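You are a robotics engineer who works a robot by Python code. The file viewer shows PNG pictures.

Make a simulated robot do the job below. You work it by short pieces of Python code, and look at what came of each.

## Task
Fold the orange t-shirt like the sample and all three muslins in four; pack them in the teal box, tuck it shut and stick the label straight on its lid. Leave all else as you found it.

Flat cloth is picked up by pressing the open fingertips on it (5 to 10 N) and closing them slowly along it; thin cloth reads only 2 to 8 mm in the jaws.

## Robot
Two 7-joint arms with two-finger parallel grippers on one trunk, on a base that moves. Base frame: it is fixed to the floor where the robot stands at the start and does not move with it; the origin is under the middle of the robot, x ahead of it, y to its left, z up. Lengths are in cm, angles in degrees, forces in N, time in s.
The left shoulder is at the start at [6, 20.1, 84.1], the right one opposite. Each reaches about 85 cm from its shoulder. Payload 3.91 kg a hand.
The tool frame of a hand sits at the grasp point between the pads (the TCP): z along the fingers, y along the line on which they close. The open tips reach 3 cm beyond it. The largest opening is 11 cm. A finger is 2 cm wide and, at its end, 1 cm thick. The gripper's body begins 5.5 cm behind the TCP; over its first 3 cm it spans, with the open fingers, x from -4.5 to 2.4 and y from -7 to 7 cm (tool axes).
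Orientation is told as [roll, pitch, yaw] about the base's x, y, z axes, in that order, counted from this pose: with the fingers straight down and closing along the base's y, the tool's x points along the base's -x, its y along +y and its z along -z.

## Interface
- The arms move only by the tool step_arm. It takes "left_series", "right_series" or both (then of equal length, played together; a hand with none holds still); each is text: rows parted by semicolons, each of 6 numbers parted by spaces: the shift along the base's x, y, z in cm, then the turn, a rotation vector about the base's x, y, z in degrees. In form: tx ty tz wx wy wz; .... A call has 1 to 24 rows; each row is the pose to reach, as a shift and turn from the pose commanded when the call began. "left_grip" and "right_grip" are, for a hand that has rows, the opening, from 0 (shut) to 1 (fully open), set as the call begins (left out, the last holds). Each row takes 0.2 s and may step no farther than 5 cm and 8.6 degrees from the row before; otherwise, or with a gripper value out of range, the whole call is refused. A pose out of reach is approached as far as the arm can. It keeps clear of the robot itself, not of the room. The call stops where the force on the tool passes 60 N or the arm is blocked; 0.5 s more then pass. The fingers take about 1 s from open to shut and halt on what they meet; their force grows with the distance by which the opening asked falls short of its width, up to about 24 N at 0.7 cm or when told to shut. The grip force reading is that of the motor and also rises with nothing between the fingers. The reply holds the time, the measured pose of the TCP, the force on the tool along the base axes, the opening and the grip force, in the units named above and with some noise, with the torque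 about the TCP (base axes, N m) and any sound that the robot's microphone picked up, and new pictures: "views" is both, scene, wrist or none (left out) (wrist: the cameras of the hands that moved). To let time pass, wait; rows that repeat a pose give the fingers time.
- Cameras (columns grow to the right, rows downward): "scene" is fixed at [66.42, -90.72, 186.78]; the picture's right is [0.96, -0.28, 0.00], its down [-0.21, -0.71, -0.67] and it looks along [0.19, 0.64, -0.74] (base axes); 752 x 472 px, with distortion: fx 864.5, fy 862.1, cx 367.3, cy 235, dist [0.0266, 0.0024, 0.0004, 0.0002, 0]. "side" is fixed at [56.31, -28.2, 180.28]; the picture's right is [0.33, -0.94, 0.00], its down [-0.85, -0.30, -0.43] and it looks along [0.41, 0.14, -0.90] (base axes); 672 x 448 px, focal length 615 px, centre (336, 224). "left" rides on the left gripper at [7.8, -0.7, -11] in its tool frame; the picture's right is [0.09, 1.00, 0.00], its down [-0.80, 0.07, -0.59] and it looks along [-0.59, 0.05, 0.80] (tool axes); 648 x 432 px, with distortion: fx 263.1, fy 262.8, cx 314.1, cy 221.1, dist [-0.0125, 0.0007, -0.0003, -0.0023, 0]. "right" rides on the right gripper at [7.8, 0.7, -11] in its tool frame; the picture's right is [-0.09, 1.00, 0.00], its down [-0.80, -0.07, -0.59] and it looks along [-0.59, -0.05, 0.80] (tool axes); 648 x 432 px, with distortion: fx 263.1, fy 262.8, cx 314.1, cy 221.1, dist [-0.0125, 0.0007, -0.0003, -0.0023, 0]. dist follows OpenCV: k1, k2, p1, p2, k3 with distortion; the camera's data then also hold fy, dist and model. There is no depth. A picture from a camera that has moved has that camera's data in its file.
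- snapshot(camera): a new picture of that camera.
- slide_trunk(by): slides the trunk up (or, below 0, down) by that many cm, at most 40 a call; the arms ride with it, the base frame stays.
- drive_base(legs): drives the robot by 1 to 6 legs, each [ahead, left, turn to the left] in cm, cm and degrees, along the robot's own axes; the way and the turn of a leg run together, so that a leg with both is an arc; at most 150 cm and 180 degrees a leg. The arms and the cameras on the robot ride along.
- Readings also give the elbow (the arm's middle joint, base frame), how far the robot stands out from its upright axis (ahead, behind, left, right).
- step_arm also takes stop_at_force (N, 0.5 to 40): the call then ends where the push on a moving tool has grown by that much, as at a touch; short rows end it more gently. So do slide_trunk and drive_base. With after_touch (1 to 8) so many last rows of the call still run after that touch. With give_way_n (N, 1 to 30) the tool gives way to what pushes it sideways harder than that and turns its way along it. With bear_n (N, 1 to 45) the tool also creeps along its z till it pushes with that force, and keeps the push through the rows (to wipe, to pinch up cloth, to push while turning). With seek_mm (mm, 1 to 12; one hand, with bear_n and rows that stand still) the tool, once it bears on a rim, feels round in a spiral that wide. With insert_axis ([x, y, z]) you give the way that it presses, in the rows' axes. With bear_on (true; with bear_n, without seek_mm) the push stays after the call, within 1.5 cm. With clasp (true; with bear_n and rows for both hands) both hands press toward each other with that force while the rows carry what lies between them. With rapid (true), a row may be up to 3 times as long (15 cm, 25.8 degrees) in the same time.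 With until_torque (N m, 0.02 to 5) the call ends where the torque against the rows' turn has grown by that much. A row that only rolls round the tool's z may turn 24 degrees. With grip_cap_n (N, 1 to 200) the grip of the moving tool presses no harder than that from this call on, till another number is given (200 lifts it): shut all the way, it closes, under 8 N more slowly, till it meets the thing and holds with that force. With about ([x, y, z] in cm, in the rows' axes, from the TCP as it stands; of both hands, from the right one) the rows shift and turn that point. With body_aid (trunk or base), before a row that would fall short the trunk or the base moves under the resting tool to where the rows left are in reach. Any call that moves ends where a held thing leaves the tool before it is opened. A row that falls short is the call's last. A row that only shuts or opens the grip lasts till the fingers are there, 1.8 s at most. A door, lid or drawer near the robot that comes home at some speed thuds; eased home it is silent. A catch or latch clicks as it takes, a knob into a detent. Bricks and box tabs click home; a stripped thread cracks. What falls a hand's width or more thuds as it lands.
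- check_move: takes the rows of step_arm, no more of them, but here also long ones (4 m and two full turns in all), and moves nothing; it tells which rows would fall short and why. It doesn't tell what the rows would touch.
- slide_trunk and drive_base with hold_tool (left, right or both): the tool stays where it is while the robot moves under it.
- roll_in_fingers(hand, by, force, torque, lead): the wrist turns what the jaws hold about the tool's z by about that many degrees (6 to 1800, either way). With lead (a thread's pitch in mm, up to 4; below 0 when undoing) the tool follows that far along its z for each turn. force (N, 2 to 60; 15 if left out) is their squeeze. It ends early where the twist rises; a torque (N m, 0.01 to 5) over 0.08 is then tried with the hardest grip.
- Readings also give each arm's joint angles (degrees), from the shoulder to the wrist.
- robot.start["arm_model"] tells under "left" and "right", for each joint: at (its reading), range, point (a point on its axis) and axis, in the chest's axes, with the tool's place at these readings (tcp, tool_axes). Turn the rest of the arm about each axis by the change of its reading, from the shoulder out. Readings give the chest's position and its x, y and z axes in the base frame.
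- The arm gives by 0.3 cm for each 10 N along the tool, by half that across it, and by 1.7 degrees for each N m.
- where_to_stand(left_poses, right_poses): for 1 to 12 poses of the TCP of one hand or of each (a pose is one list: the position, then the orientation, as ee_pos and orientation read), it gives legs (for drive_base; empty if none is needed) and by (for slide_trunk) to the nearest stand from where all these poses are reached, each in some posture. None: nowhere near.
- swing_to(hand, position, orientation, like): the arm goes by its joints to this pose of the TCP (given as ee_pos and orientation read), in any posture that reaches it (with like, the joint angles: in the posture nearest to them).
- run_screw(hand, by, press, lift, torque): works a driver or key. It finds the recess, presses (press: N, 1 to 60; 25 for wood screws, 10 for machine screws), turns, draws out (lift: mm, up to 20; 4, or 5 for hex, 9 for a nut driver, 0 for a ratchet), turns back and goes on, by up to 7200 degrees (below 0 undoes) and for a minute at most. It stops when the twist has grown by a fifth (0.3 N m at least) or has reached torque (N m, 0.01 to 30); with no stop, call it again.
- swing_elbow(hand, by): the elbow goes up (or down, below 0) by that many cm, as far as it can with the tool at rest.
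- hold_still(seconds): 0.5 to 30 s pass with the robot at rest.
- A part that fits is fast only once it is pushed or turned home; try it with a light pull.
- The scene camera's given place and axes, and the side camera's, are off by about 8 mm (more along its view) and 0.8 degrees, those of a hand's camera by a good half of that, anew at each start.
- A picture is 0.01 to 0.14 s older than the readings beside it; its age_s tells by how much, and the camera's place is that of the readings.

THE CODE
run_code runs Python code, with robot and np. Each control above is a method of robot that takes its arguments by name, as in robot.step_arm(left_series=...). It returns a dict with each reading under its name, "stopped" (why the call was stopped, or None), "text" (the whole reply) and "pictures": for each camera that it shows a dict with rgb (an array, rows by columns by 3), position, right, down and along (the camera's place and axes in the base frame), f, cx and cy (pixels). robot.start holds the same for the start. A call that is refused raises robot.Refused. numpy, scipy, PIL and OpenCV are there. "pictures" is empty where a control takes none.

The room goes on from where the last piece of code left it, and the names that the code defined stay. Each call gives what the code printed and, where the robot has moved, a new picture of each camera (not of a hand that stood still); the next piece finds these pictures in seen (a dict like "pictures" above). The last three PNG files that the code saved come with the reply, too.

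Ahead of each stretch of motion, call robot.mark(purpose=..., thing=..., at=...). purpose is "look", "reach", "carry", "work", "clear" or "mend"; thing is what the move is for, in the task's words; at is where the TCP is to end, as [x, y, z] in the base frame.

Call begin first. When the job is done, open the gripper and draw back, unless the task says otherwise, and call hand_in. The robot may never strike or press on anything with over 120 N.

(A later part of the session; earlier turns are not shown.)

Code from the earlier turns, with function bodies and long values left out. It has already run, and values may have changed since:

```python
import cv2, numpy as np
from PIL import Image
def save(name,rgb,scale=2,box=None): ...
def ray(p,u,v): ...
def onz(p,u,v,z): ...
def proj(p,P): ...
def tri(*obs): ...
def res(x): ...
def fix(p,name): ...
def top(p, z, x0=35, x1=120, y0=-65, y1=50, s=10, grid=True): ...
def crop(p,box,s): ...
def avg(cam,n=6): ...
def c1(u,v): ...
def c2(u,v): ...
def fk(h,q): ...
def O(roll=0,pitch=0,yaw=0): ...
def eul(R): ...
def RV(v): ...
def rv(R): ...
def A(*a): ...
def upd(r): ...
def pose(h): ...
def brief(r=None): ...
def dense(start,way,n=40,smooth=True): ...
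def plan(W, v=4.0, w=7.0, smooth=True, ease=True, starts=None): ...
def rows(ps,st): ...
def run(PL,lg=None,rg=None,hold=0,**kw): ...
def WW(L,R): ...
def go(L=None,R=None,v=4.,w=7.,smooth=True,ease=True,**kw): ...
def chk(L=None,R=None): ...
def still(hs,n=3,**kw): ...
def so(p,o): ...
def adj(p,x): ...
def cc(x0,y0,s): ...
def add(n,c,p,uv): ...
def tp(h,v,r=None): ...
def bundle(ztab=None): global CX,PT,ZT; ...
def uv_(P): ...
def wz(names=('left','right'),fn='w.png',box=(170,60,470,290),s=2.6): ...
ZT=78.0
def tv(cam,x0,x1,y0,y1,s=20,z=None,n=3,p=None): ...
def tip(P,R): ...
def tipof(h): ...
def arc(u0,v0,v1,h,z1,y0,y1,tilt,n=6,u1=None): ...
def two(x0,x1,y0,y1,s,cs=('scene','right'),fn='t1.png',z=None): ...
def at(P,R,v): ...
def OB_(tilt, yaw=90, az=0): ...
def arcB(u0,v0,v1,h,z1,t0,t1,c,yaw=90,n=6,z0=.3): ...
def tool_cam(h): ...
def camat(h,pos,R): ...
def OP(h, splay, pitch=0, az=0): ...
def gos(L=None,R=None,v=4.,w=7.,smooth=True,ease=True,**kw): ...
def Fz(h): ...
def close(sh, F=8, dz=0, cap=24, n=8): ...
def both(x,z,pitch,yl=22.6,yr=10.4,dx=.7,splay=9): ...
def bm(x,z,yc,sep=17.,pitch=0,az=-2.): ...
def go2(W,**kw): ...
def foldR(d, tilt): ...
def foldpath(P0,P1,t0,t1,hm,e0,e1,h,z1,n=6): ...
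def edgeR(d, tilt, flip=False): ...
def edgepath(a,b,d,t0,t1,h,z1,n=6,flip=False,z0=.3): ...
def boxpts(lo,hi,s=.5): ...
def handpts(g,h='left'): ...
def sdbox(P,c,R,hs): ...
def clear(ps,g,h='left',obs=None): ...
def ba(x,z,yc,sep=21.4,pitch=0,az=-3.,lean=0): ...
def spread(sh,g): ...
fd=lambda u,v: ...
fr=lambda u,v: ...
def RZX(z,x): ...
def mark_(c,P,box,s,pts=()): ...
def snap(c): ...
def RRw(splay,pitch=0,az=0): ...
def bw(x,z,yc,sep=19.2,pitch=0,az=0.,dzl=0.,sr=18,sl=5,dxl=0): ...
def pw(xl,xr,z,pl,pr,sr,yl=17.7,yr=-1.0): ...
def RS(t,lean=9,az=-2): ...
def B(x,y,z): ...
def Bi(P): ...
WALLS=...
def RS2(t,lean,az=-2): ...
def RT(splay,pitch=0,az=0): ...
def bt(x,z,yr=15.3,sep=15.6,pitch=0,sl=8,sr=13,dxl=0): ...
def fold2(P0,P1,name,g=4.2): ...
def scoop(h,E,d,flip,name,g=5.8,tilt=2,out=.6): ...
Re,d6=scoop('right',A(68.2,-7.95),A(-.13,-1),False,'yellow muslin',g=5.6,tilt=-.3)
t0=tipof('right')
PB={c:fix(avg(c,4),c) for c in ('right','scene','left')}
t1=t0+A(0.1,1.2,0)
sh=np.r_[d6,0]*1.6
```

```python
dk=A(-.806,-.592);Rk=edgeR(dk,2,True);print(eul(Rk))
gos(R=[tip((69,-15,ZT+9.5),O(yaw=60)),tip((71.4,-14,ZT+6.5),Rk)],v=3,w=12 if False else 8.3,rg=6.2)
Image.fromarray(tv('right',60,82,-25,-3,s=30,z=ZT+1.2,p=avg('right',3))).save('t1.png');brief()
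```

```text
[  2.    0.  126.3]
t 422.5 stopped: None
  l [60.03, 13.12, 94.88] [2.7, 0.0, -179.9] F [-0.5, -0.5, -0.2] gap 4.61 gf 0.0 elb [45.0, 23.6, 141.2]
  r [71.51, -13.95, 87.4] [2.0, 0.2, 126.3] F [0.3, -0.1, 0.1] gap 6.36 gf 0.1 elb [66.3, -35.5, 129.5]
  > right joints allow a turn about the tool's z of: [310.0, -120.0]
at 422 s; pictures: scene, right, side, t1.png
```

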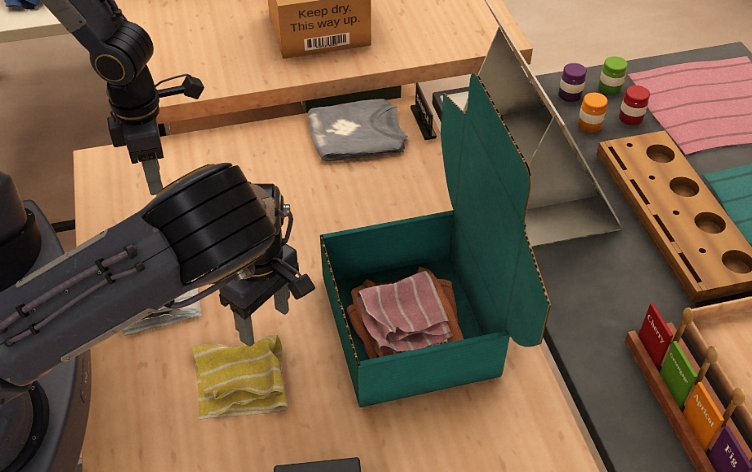

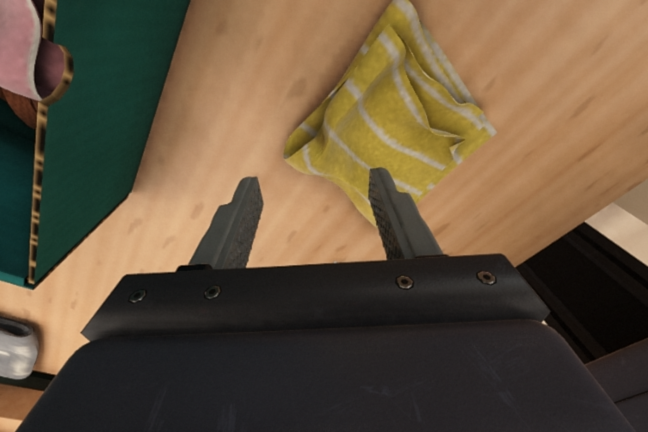

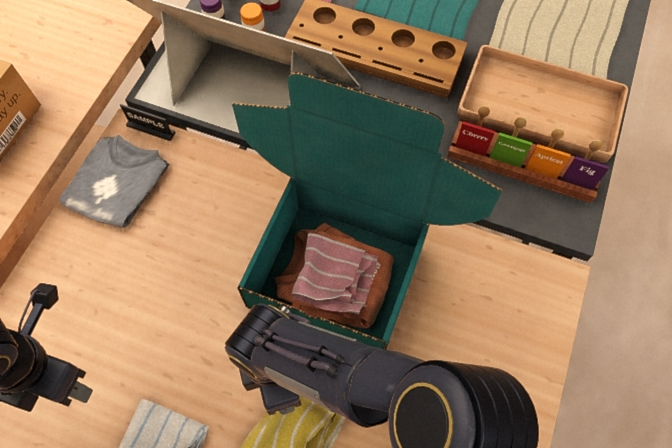

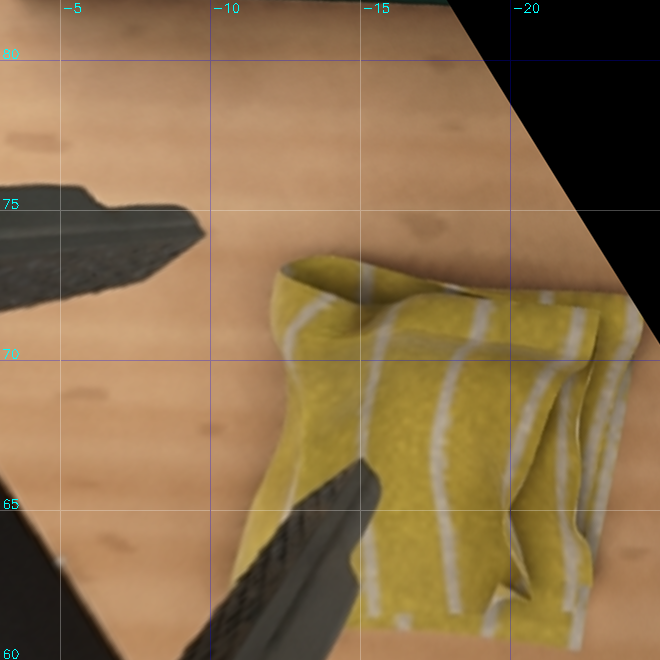

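```python
Re,d6=scoop('right',A(73.1,-12.4),dk,True,'yellow muslin',g=6.36,tilt=2,out=.6)
robot.mark(purpose='carry',thing='yellow muslin',at=[93,-20,87])
t0=tipof('right')
gos(R=[tip(t0+np.r_[d6*.4,3],Re)],v=2,hold=2,grip_cap_n=200);brief()
```

```text
press 1.6
press 5.3
t 426.9 stopped: None
  l [60.03, 13.11, 94.87] [2.7, 0.0, -179.9] F [-0.6, -0.6, -0.2] gap 4.61 gf 0.1 elb [45.1, 23.6, 141.2]
  r [68.93, -15.47, 81.21] [2.3, 0.4, 126.2] F [0.6, -0.9, 6.3] gap 0.39 gf 24.2 elb [67.6, -33.8, 126.6]
  > right joints allow a turn about the tool's z of: [320.0, -130.0]
t 428.8 stopped: None
  l [60.04, 13.12, 94.88] [2.7, 0.0, -179.9] F [-0.6, -0.6, -0.2] gap 4.61 gf 0.2 elb [45.0, 23.6, 141.2]
  r [68.55, -15.69, 83.9] [1.7, -0.1, 126.7] F [0.4, -0.1, -0.4] gap 0.34 gf 24.0 elb [66.7, -35.0, 128.7]
  > right joints allow a turn about the tool's z of: [320.0, -130.0]
at 429 s; pictures: scene, right, side, a.png
```

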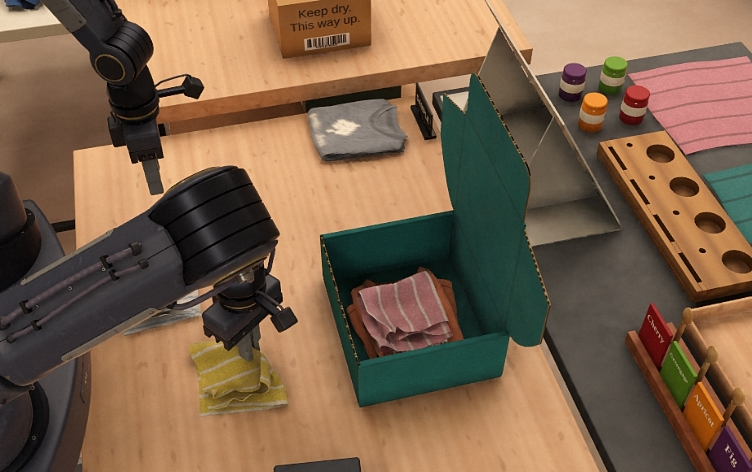

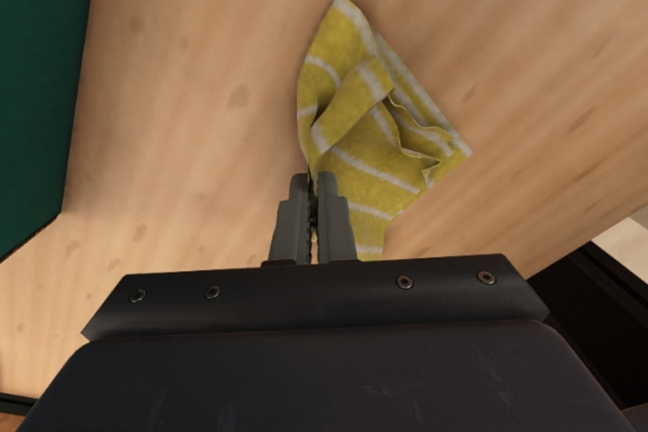

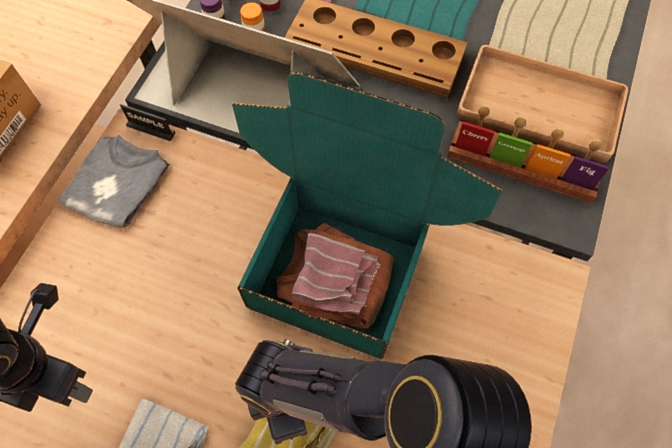

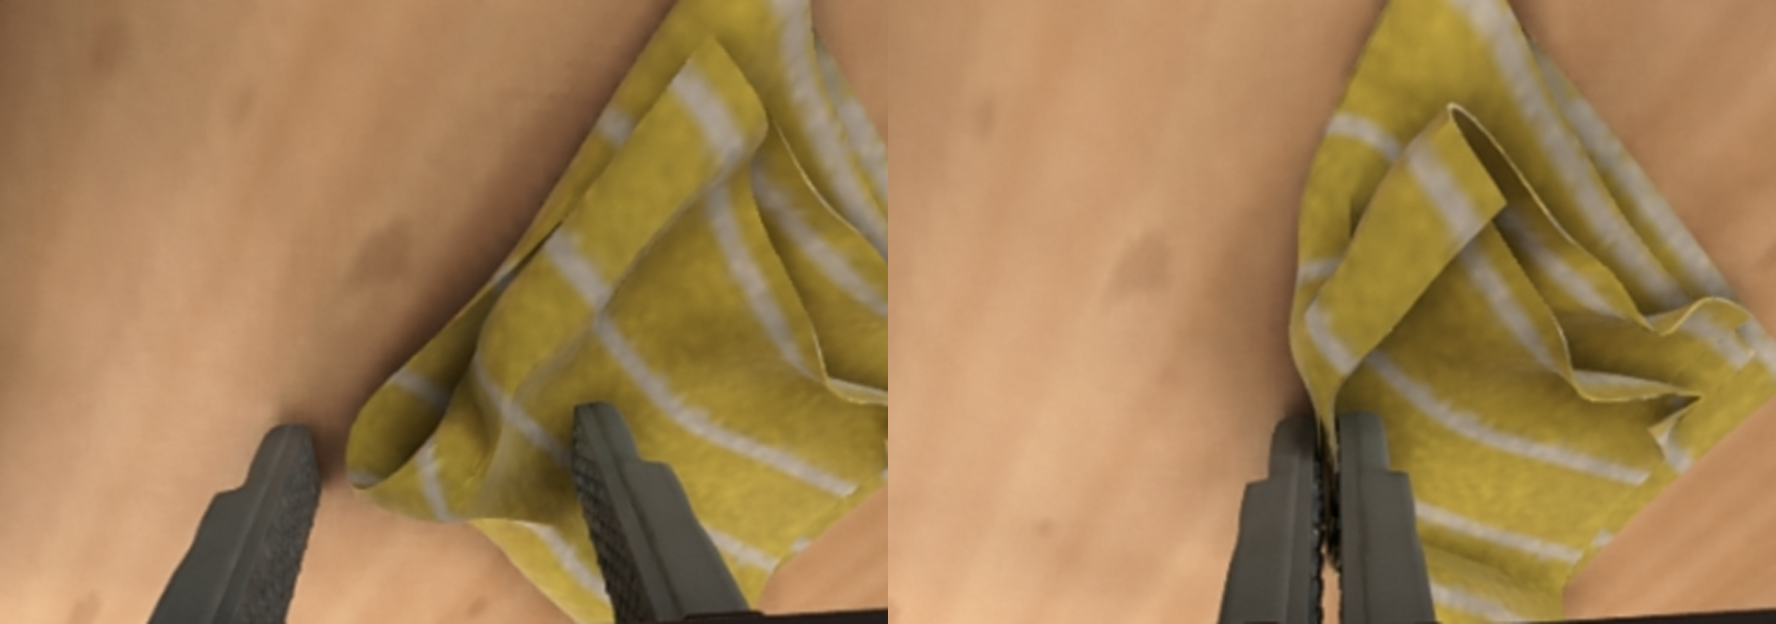

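```python
pth=[tip(t0+np.r_[d6*2,8],Re),tip(t0+np.r_[d6*4,14],Re),tip((69,-12,ZT+21),O(yaw=100)),tip((78,-2,ZT+24),O(yaw=55))]
gos(R=pth,v=2.6,w=5,hold=3);brief()
PB={c:snap(c) for c in ('scene','side','right')}
Image.fromarray(np.hstack([crop(PB['right'],(200,0,420,240),3.4),crop(PB['scene'],(210,140,350,303),5)[:815].repeat(1,0)] if False else [crop(PB['right'],(200,0,420,240),3.5),crop(PB['scene'],(210,135,350,303),5)])).save('a.png')
```

```text
t 434.3 stopped: None
  l [60.04, 13.14, 94.87] [2.7, 0.0, -179.9] F [-0.6, -0.6, -0.2] gap 4.61 gf 0.1 elb [44.9, 23.6, 141.2]
  r [77.99, -1.99, 104.96] [0.0, 0.1, 55.0] F [0.3, -0.3, -0.2] gap 0.34 gf 23.6 elb [61.6, -27.1, 134.9]
  > right joints allow a turn about the tool's z of: [210.0, -190.0]
at 434 s; pictures: scene, right, side, a.png
```

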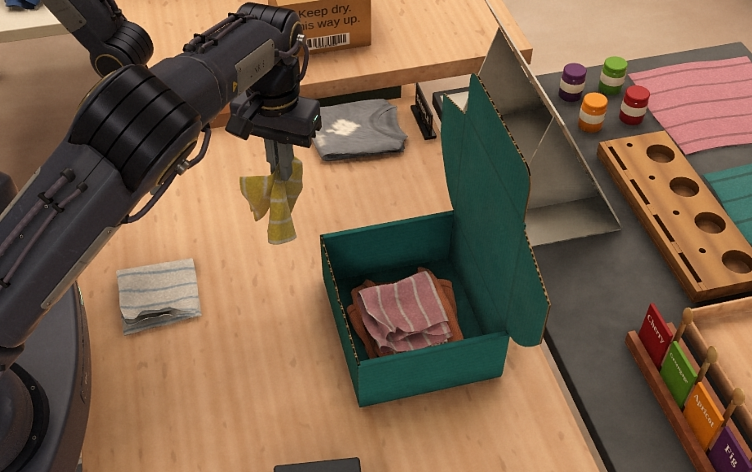

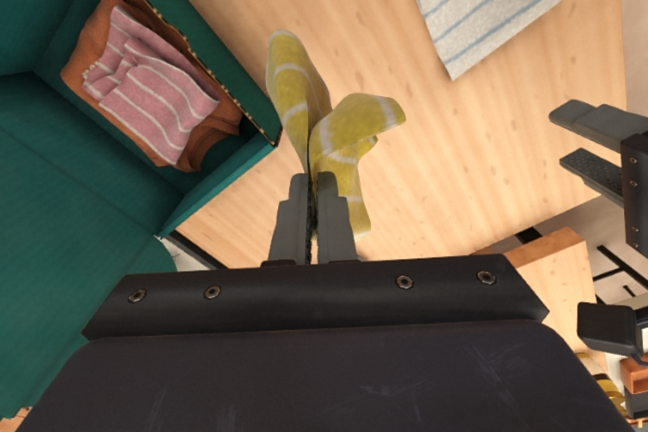

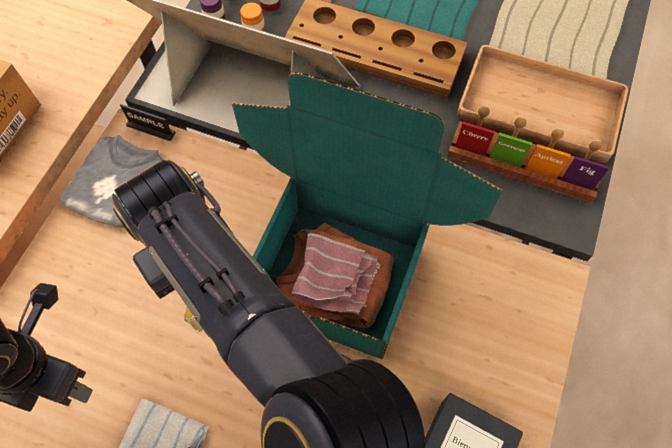

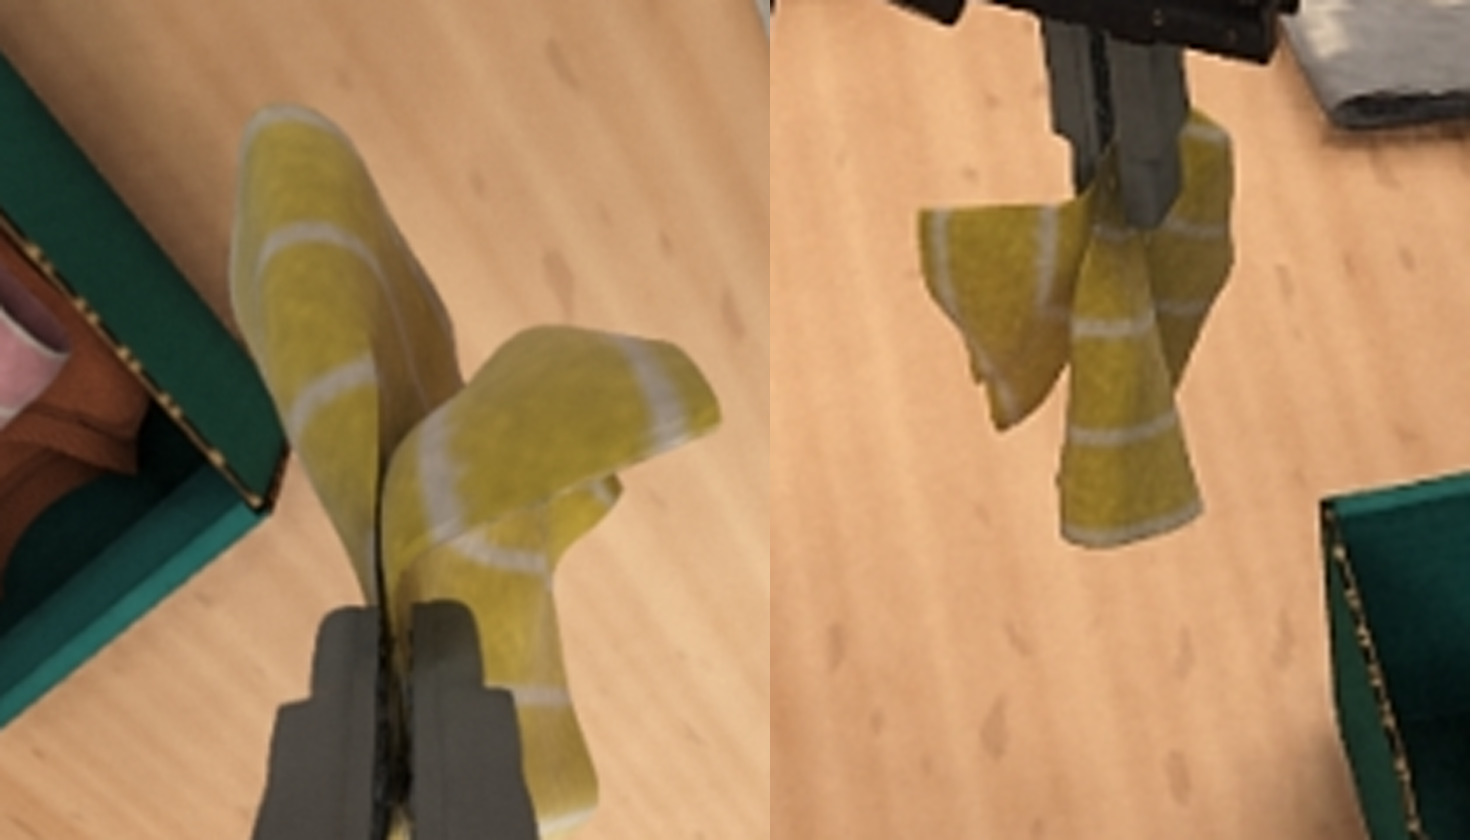

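```python
pth=[tip((88,3,ZT+23),RS2(5,3,20)),tip((93,2.5,ZT+19),RS2(12,5)),tip((93.2,-2.5,ZT+15.3),RS2(20,5)),tip((93.2,-8,ZT+12),RS2(25,5)),tip((93.1,-13,ZT+9.3),RS2(25,5)),tip((93,-16.8,ZT+7.6),RS2(21,5)),tip((93,-19.2,ZT+6.6),RS2(16,5))]
print(clear(plan(WW(pth,None),2,6,starts={'left':pose('right')})['left'],.4,'right',WALLS))
gos(R=pth,v=2.0,w=5,hold=1);brief()
Image.fromarray(np.hstack([tv(c,80,106,-29,-1,s=21,z=ZT+5,p=avg(c,2)) for c in ('right','side','scene')])).save('t1.png')
```

```text
{('body', 'rw'): 2.0}
t 440.7 stopped: None
  l [60.03, 13.1, 94.87] [2.7, 0.0, -180.0] F [-0.4, -0.6, -0.2] gap 4.61 gf 0.0 elb [44.9, 23.6, 141.2]
  r [92.76, -20.13, 87.39] [16.0, -5.2, -2.0] F [0.2, 0.0, -0.2] gap 0.34 gf 23.8 elb [68.1, -39.5, 124.0]
  > right joints allow a turn about the tool's z of: [190.0, -210.0]
at 441 s; pictures: scene, right, side, t1.png
```

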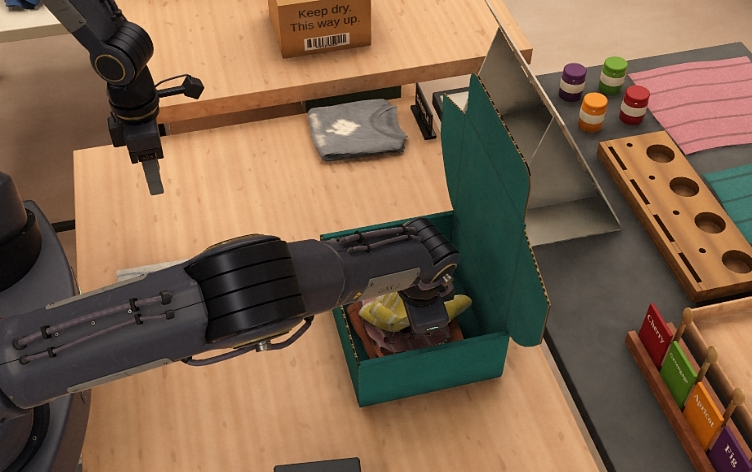

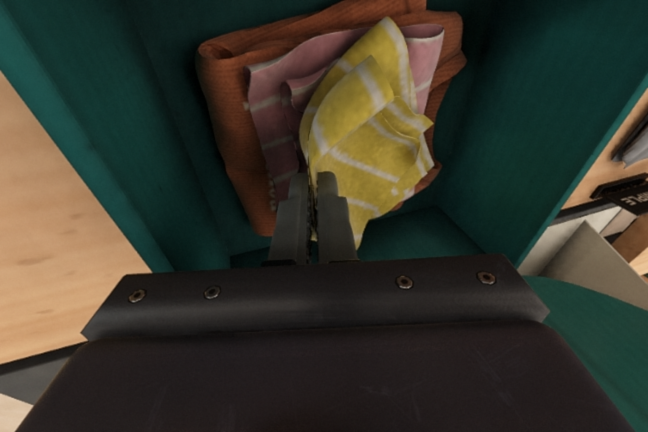

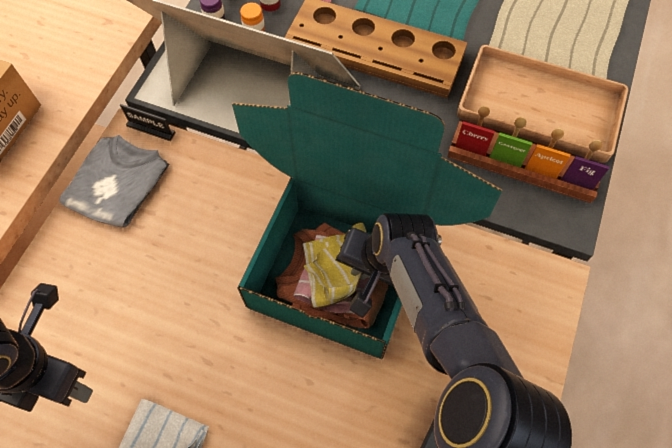

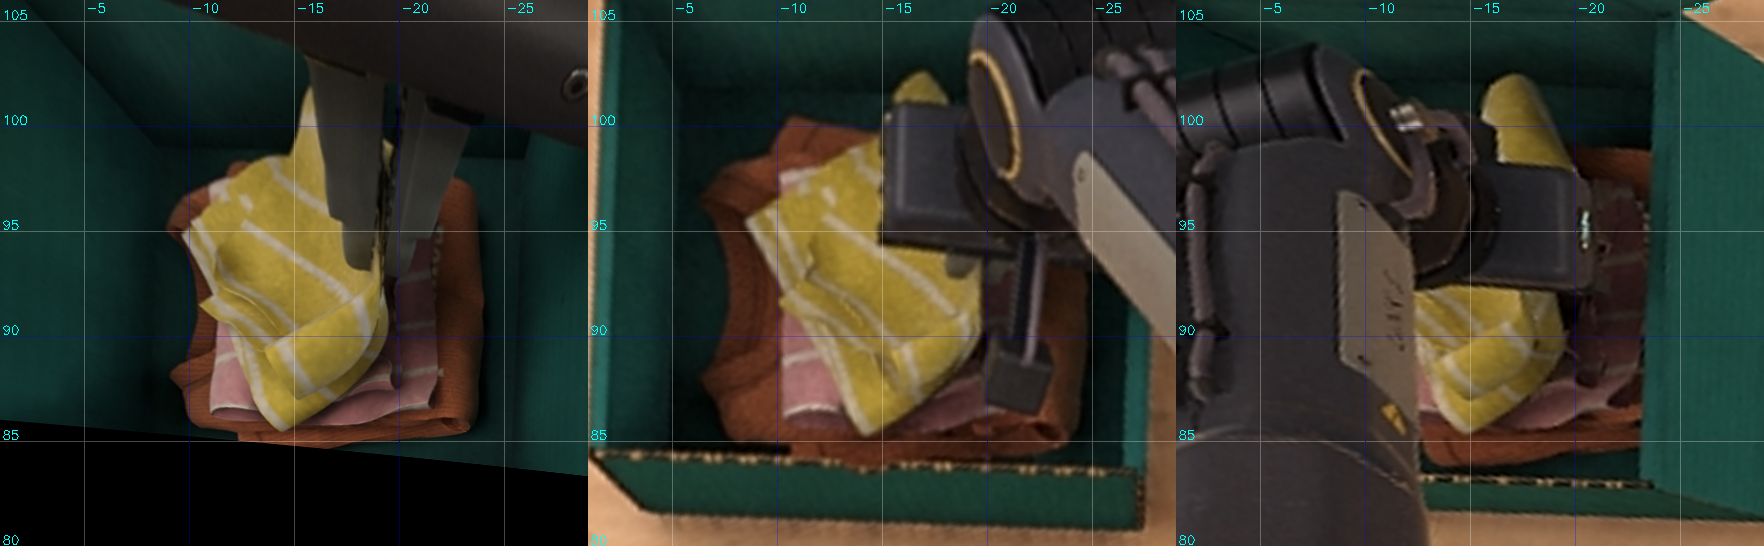

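```python
gos(R=[tip((92.4,-19.2,ZT+5.9),RS2(13,5))],v=1.5)
robot.mark(purpose='clear',thing='yellow muslin',at=[92,-21.3,92])
pth=[tip((92.4,-19.2-1.9*f,ZT+5.9+.1*f),RS2(13-9*f,5)) for f in(.2,.6,1,1,1)]
print(clear(pth[-1:],4.2,'right',WALLS))
run({'right':pth},rg=4.2);brief()
Image.fromarray(crop(avg('right',2),(200,0,560,260),3.6)).save('a.png')
```

```text
{('fing', 'rw'): 1.6}
t 442.7 stopped: None
  l [60.04, 13.11, 94.88] [2.7, 0.0, -179.9] F [-0.5, -0.6, -0.1] gap 4.61 gf 0.0 elb [44.9, 23.6, 141.2]
  r [92.15, -21.26, 86.93] [4.0, -5.0, -1.5] F [0.4, 0.0, 0.0] gap 4.24 gf 0.1 elb [68.0, -35.6, 125.3]
  > right joints allow a turn about the tool's z of: [180.0, -210.0]
at 443 s; pictures: scene, right, side, a.png
```

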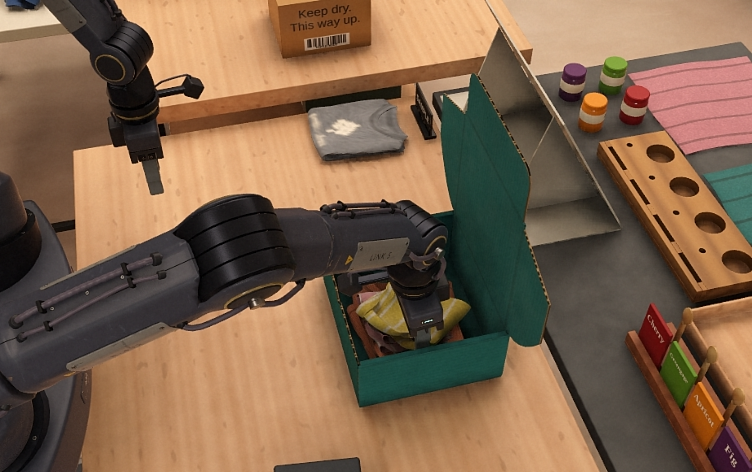

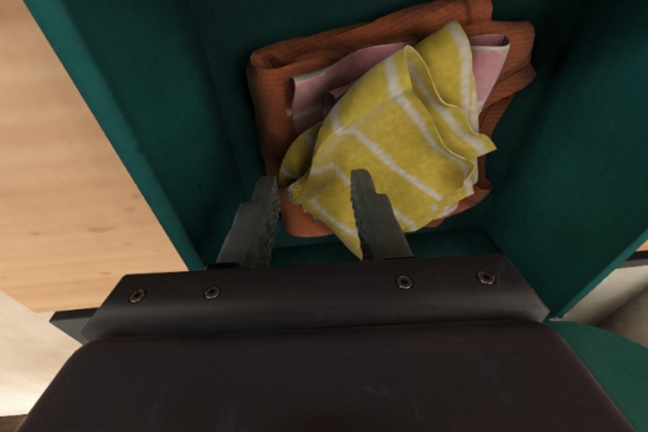

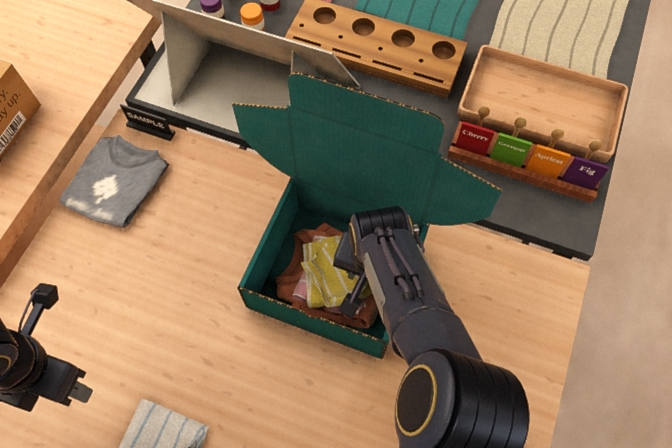

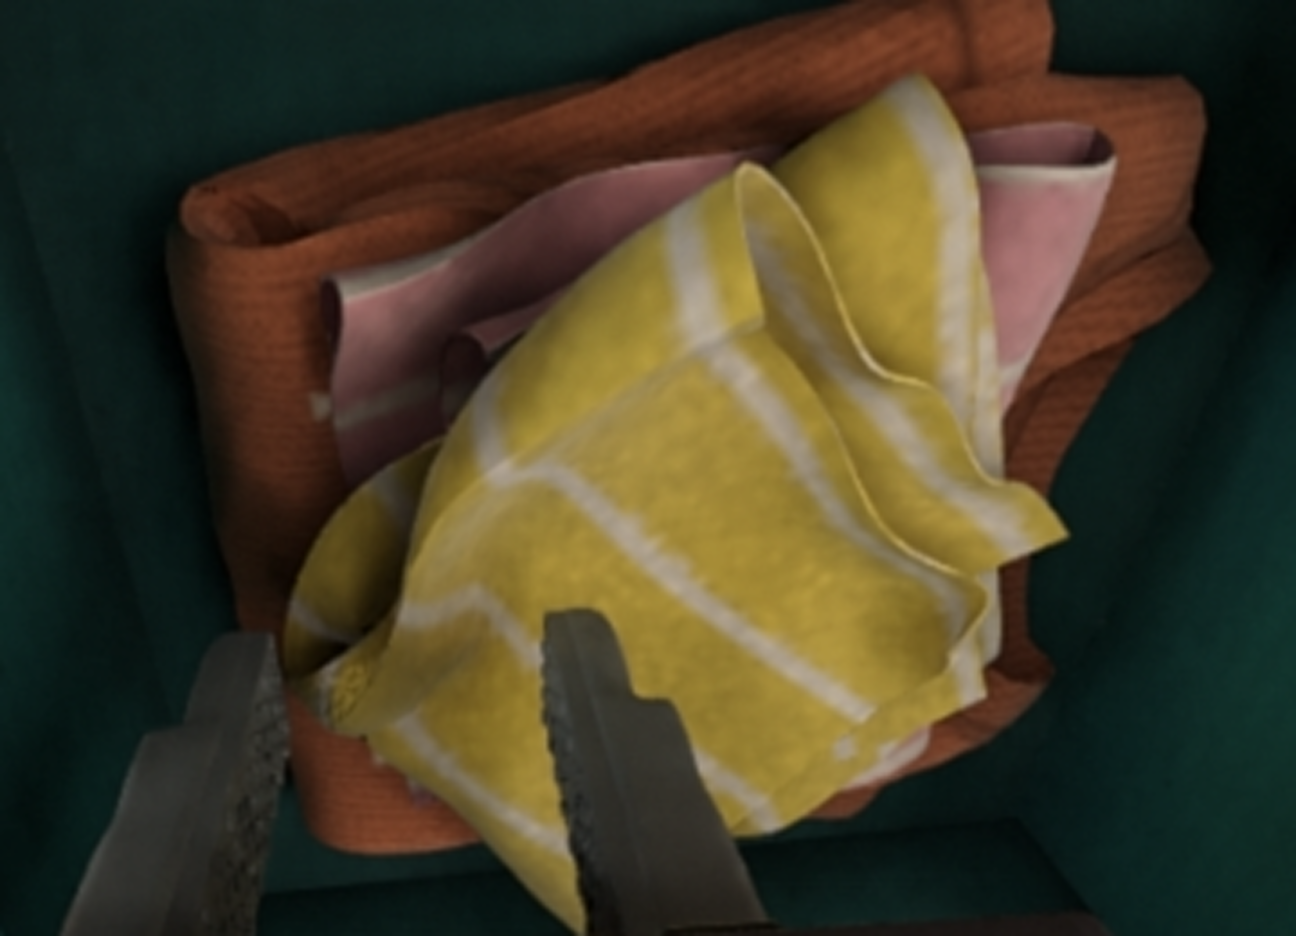

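```python
gos(R=[tip((92.3,-21.2,ZT+11),RS2(4,5)),tip((88,-30,ZT+19),RS2(14,8))],v=3.5);brief()
PB={c:fix(avg(c,4),c) for c in ('scene','side','right')}
Image.fromarray(np.hstack([top(PB[c],ZT+5,80,106,-29,-1,30) for c in ('right','side')])).save('t1.png')
Image.fromarray(np.hstack([crop(PB['right'],(300,40,560,240),3.9),crop(PB['scene'],(335,245,485,375),6)])).save('a.png')
```

```text
t 444.5 stopped: None
  l [60.05, 13.08, 94.88] [2.7, 0.0, -179.9] F [-0.5, -0.6, -0.3] gap 4.61 gf 0.1 elb [44.9, 23.6, 141.1]
  r [87.55, -30.74, 99.88] [13.8, -7.9, -2.2] F [0.2, 0.2, -0.2] gap 4.24 gf 0.1 elb [59.8, -46.5, 135.51]
  > right joints allow a turn about the tool's z of: [210.0, -210.0]
at 445 s; pictures: scene, right, side, t1.png, a.png
```

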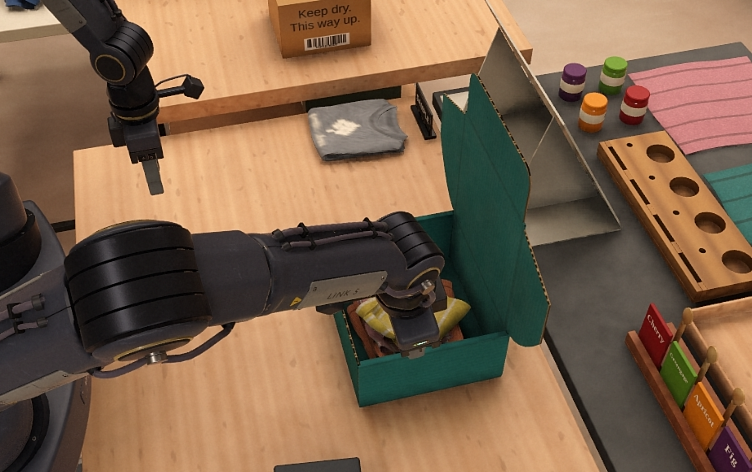

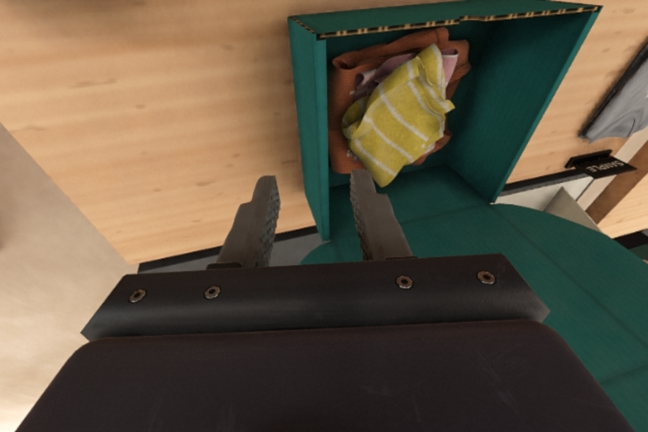

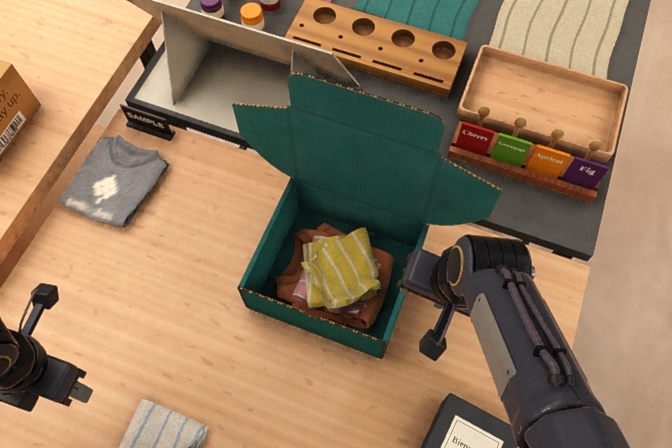

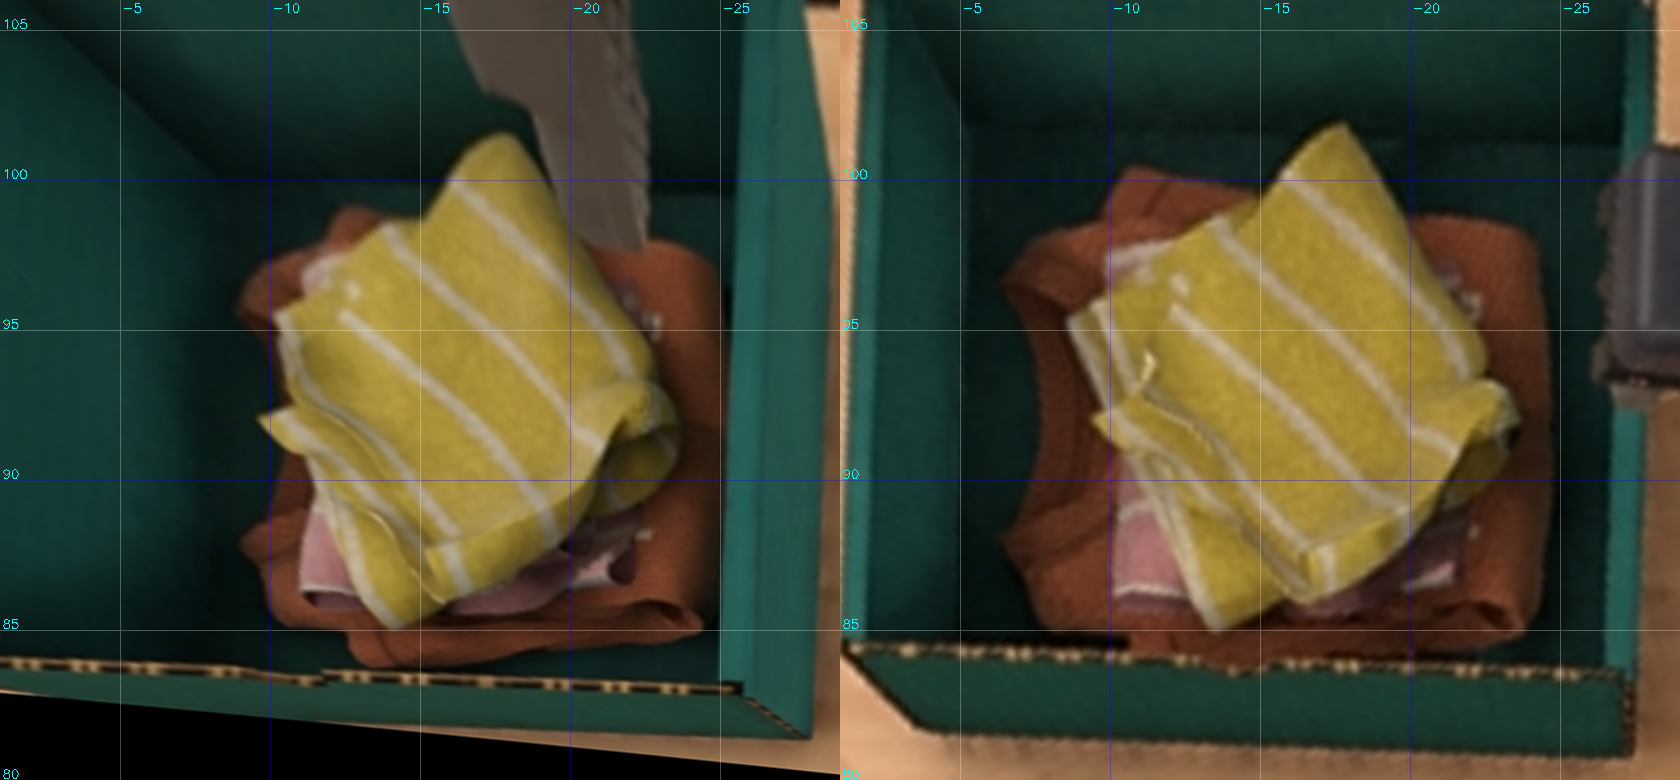

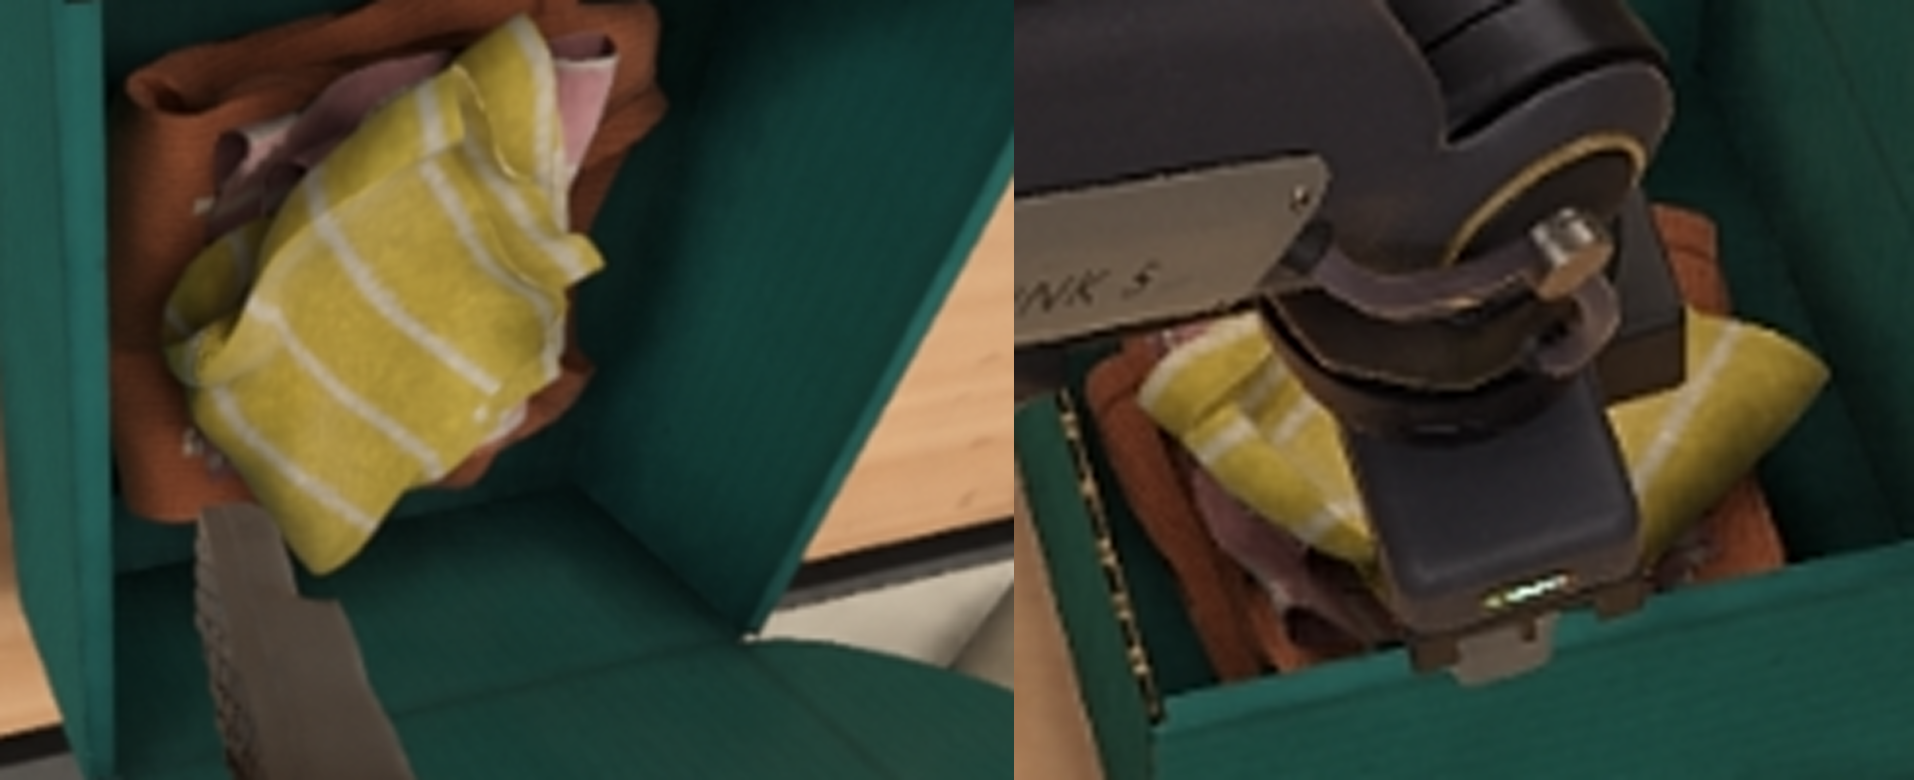

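```python
def tv2(x,y,c,z=ZT+5): return proj(PB[c],(x,y,z))[0]
def px2xy(u,v,x1=106,y1=-1,s=30): return x1-v/s,y1-u/s
def tri2(a,b): 
    return tri((PB['right'],*tv2(*px2xy(*a),'right')),(PB['side'],*tv2(*px2xy(b[0]-840,b[1]),'side')))
for n,a,b in (('L1',(277,317),(1067,318)),('L3',(258,418),(1092,418)),('S1bot',(397,629),(1218,630)),('S1top',(445,603),(1305,603)),('S1top ridge',(428,550),(1308,548)),('S2end',(505,132),(1342,121)),('stripe end',(340,314),(1170,307)),('K',(648,398),(1495,385)),('stripe2',(388,227),(1218,220)),('pinkK',(300,590),(1115,592))):
    X,e=tri2(a,b);print(n,(X-A(0,0,ZT)).round(1),e)
```

```text
L1 [96.7 -8.2  2.6] [0.31, 0.31]
L3 [92.2 -9.3  4.7] [0.02, 0.02]
S1bot [ 85.3 -13.4   3.8] [0.0, 0.0]
S1top [ 85.5 -16.7   6.3] [0.01, 0.01]
S1top ridge [ 86.8 -16.9   7.6] [0.08, 0.08]
S2end [102.1 -17.6   4.5] [0.1, 0.1]
stripe end [ 96.  -11.9   4.4] [0.04, 0.04]
K [ 92.9 -22.7   5.1] [0.24, 0.24]
stripe2 [ 98.9 -13.5   4.4] [0.01, 0.01]
pinkK [86.7 -9.9  3.6] [0.03, 0.03]
at 445 s; pictures: none, as the robot has not moved
```

```python
robot.mark(purpose='mend',thing='yellow muslin, untidy fold',at=[92.6,-11.8,86])
Ry=RV((0,-4,0))@O(yaw=40)
gos(R=[tip((90.5,-20,ZT+16),RV((4,-6,0))@O(yaw=20)),tip((92.5,-12,ZT+11),Ry)],v=3.5,rg=2.6,hold=1);brief()
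PB={c:fix(avg(c,4),c) for c in ('scene','side','right')}
Image.fromarray(crop(PB['right'],(190,40,440,240),5)).save('a.png')
Image.fromarray(np.hstack([crop(PB['side'],(285,215,385,315),8),crop(PB['scene'],(345,255,445,355),8)])).save('b.png')
```

```text
t 446.6 stopped: None
  l [60.03, 13.13, 94.87] [2.7, 0.0, -179.9] F [-0.5, -0.6, -0.1] gap 4.61 gf 0.0 elb [44.9, 23.6, 141.2]
  r [92.28, -11.89, 91.86] [-2.4, -2.8, 40.1] F [0.6, -0.2, -0.1] gap 2.65 gf 0.0 elb [67.8, -29.6, 124.3]
  > right joints allow a turn about the tool's z of: [190.0, -180.0]
at 447 s; pictures: scene, right, side, a.png, b.png
```

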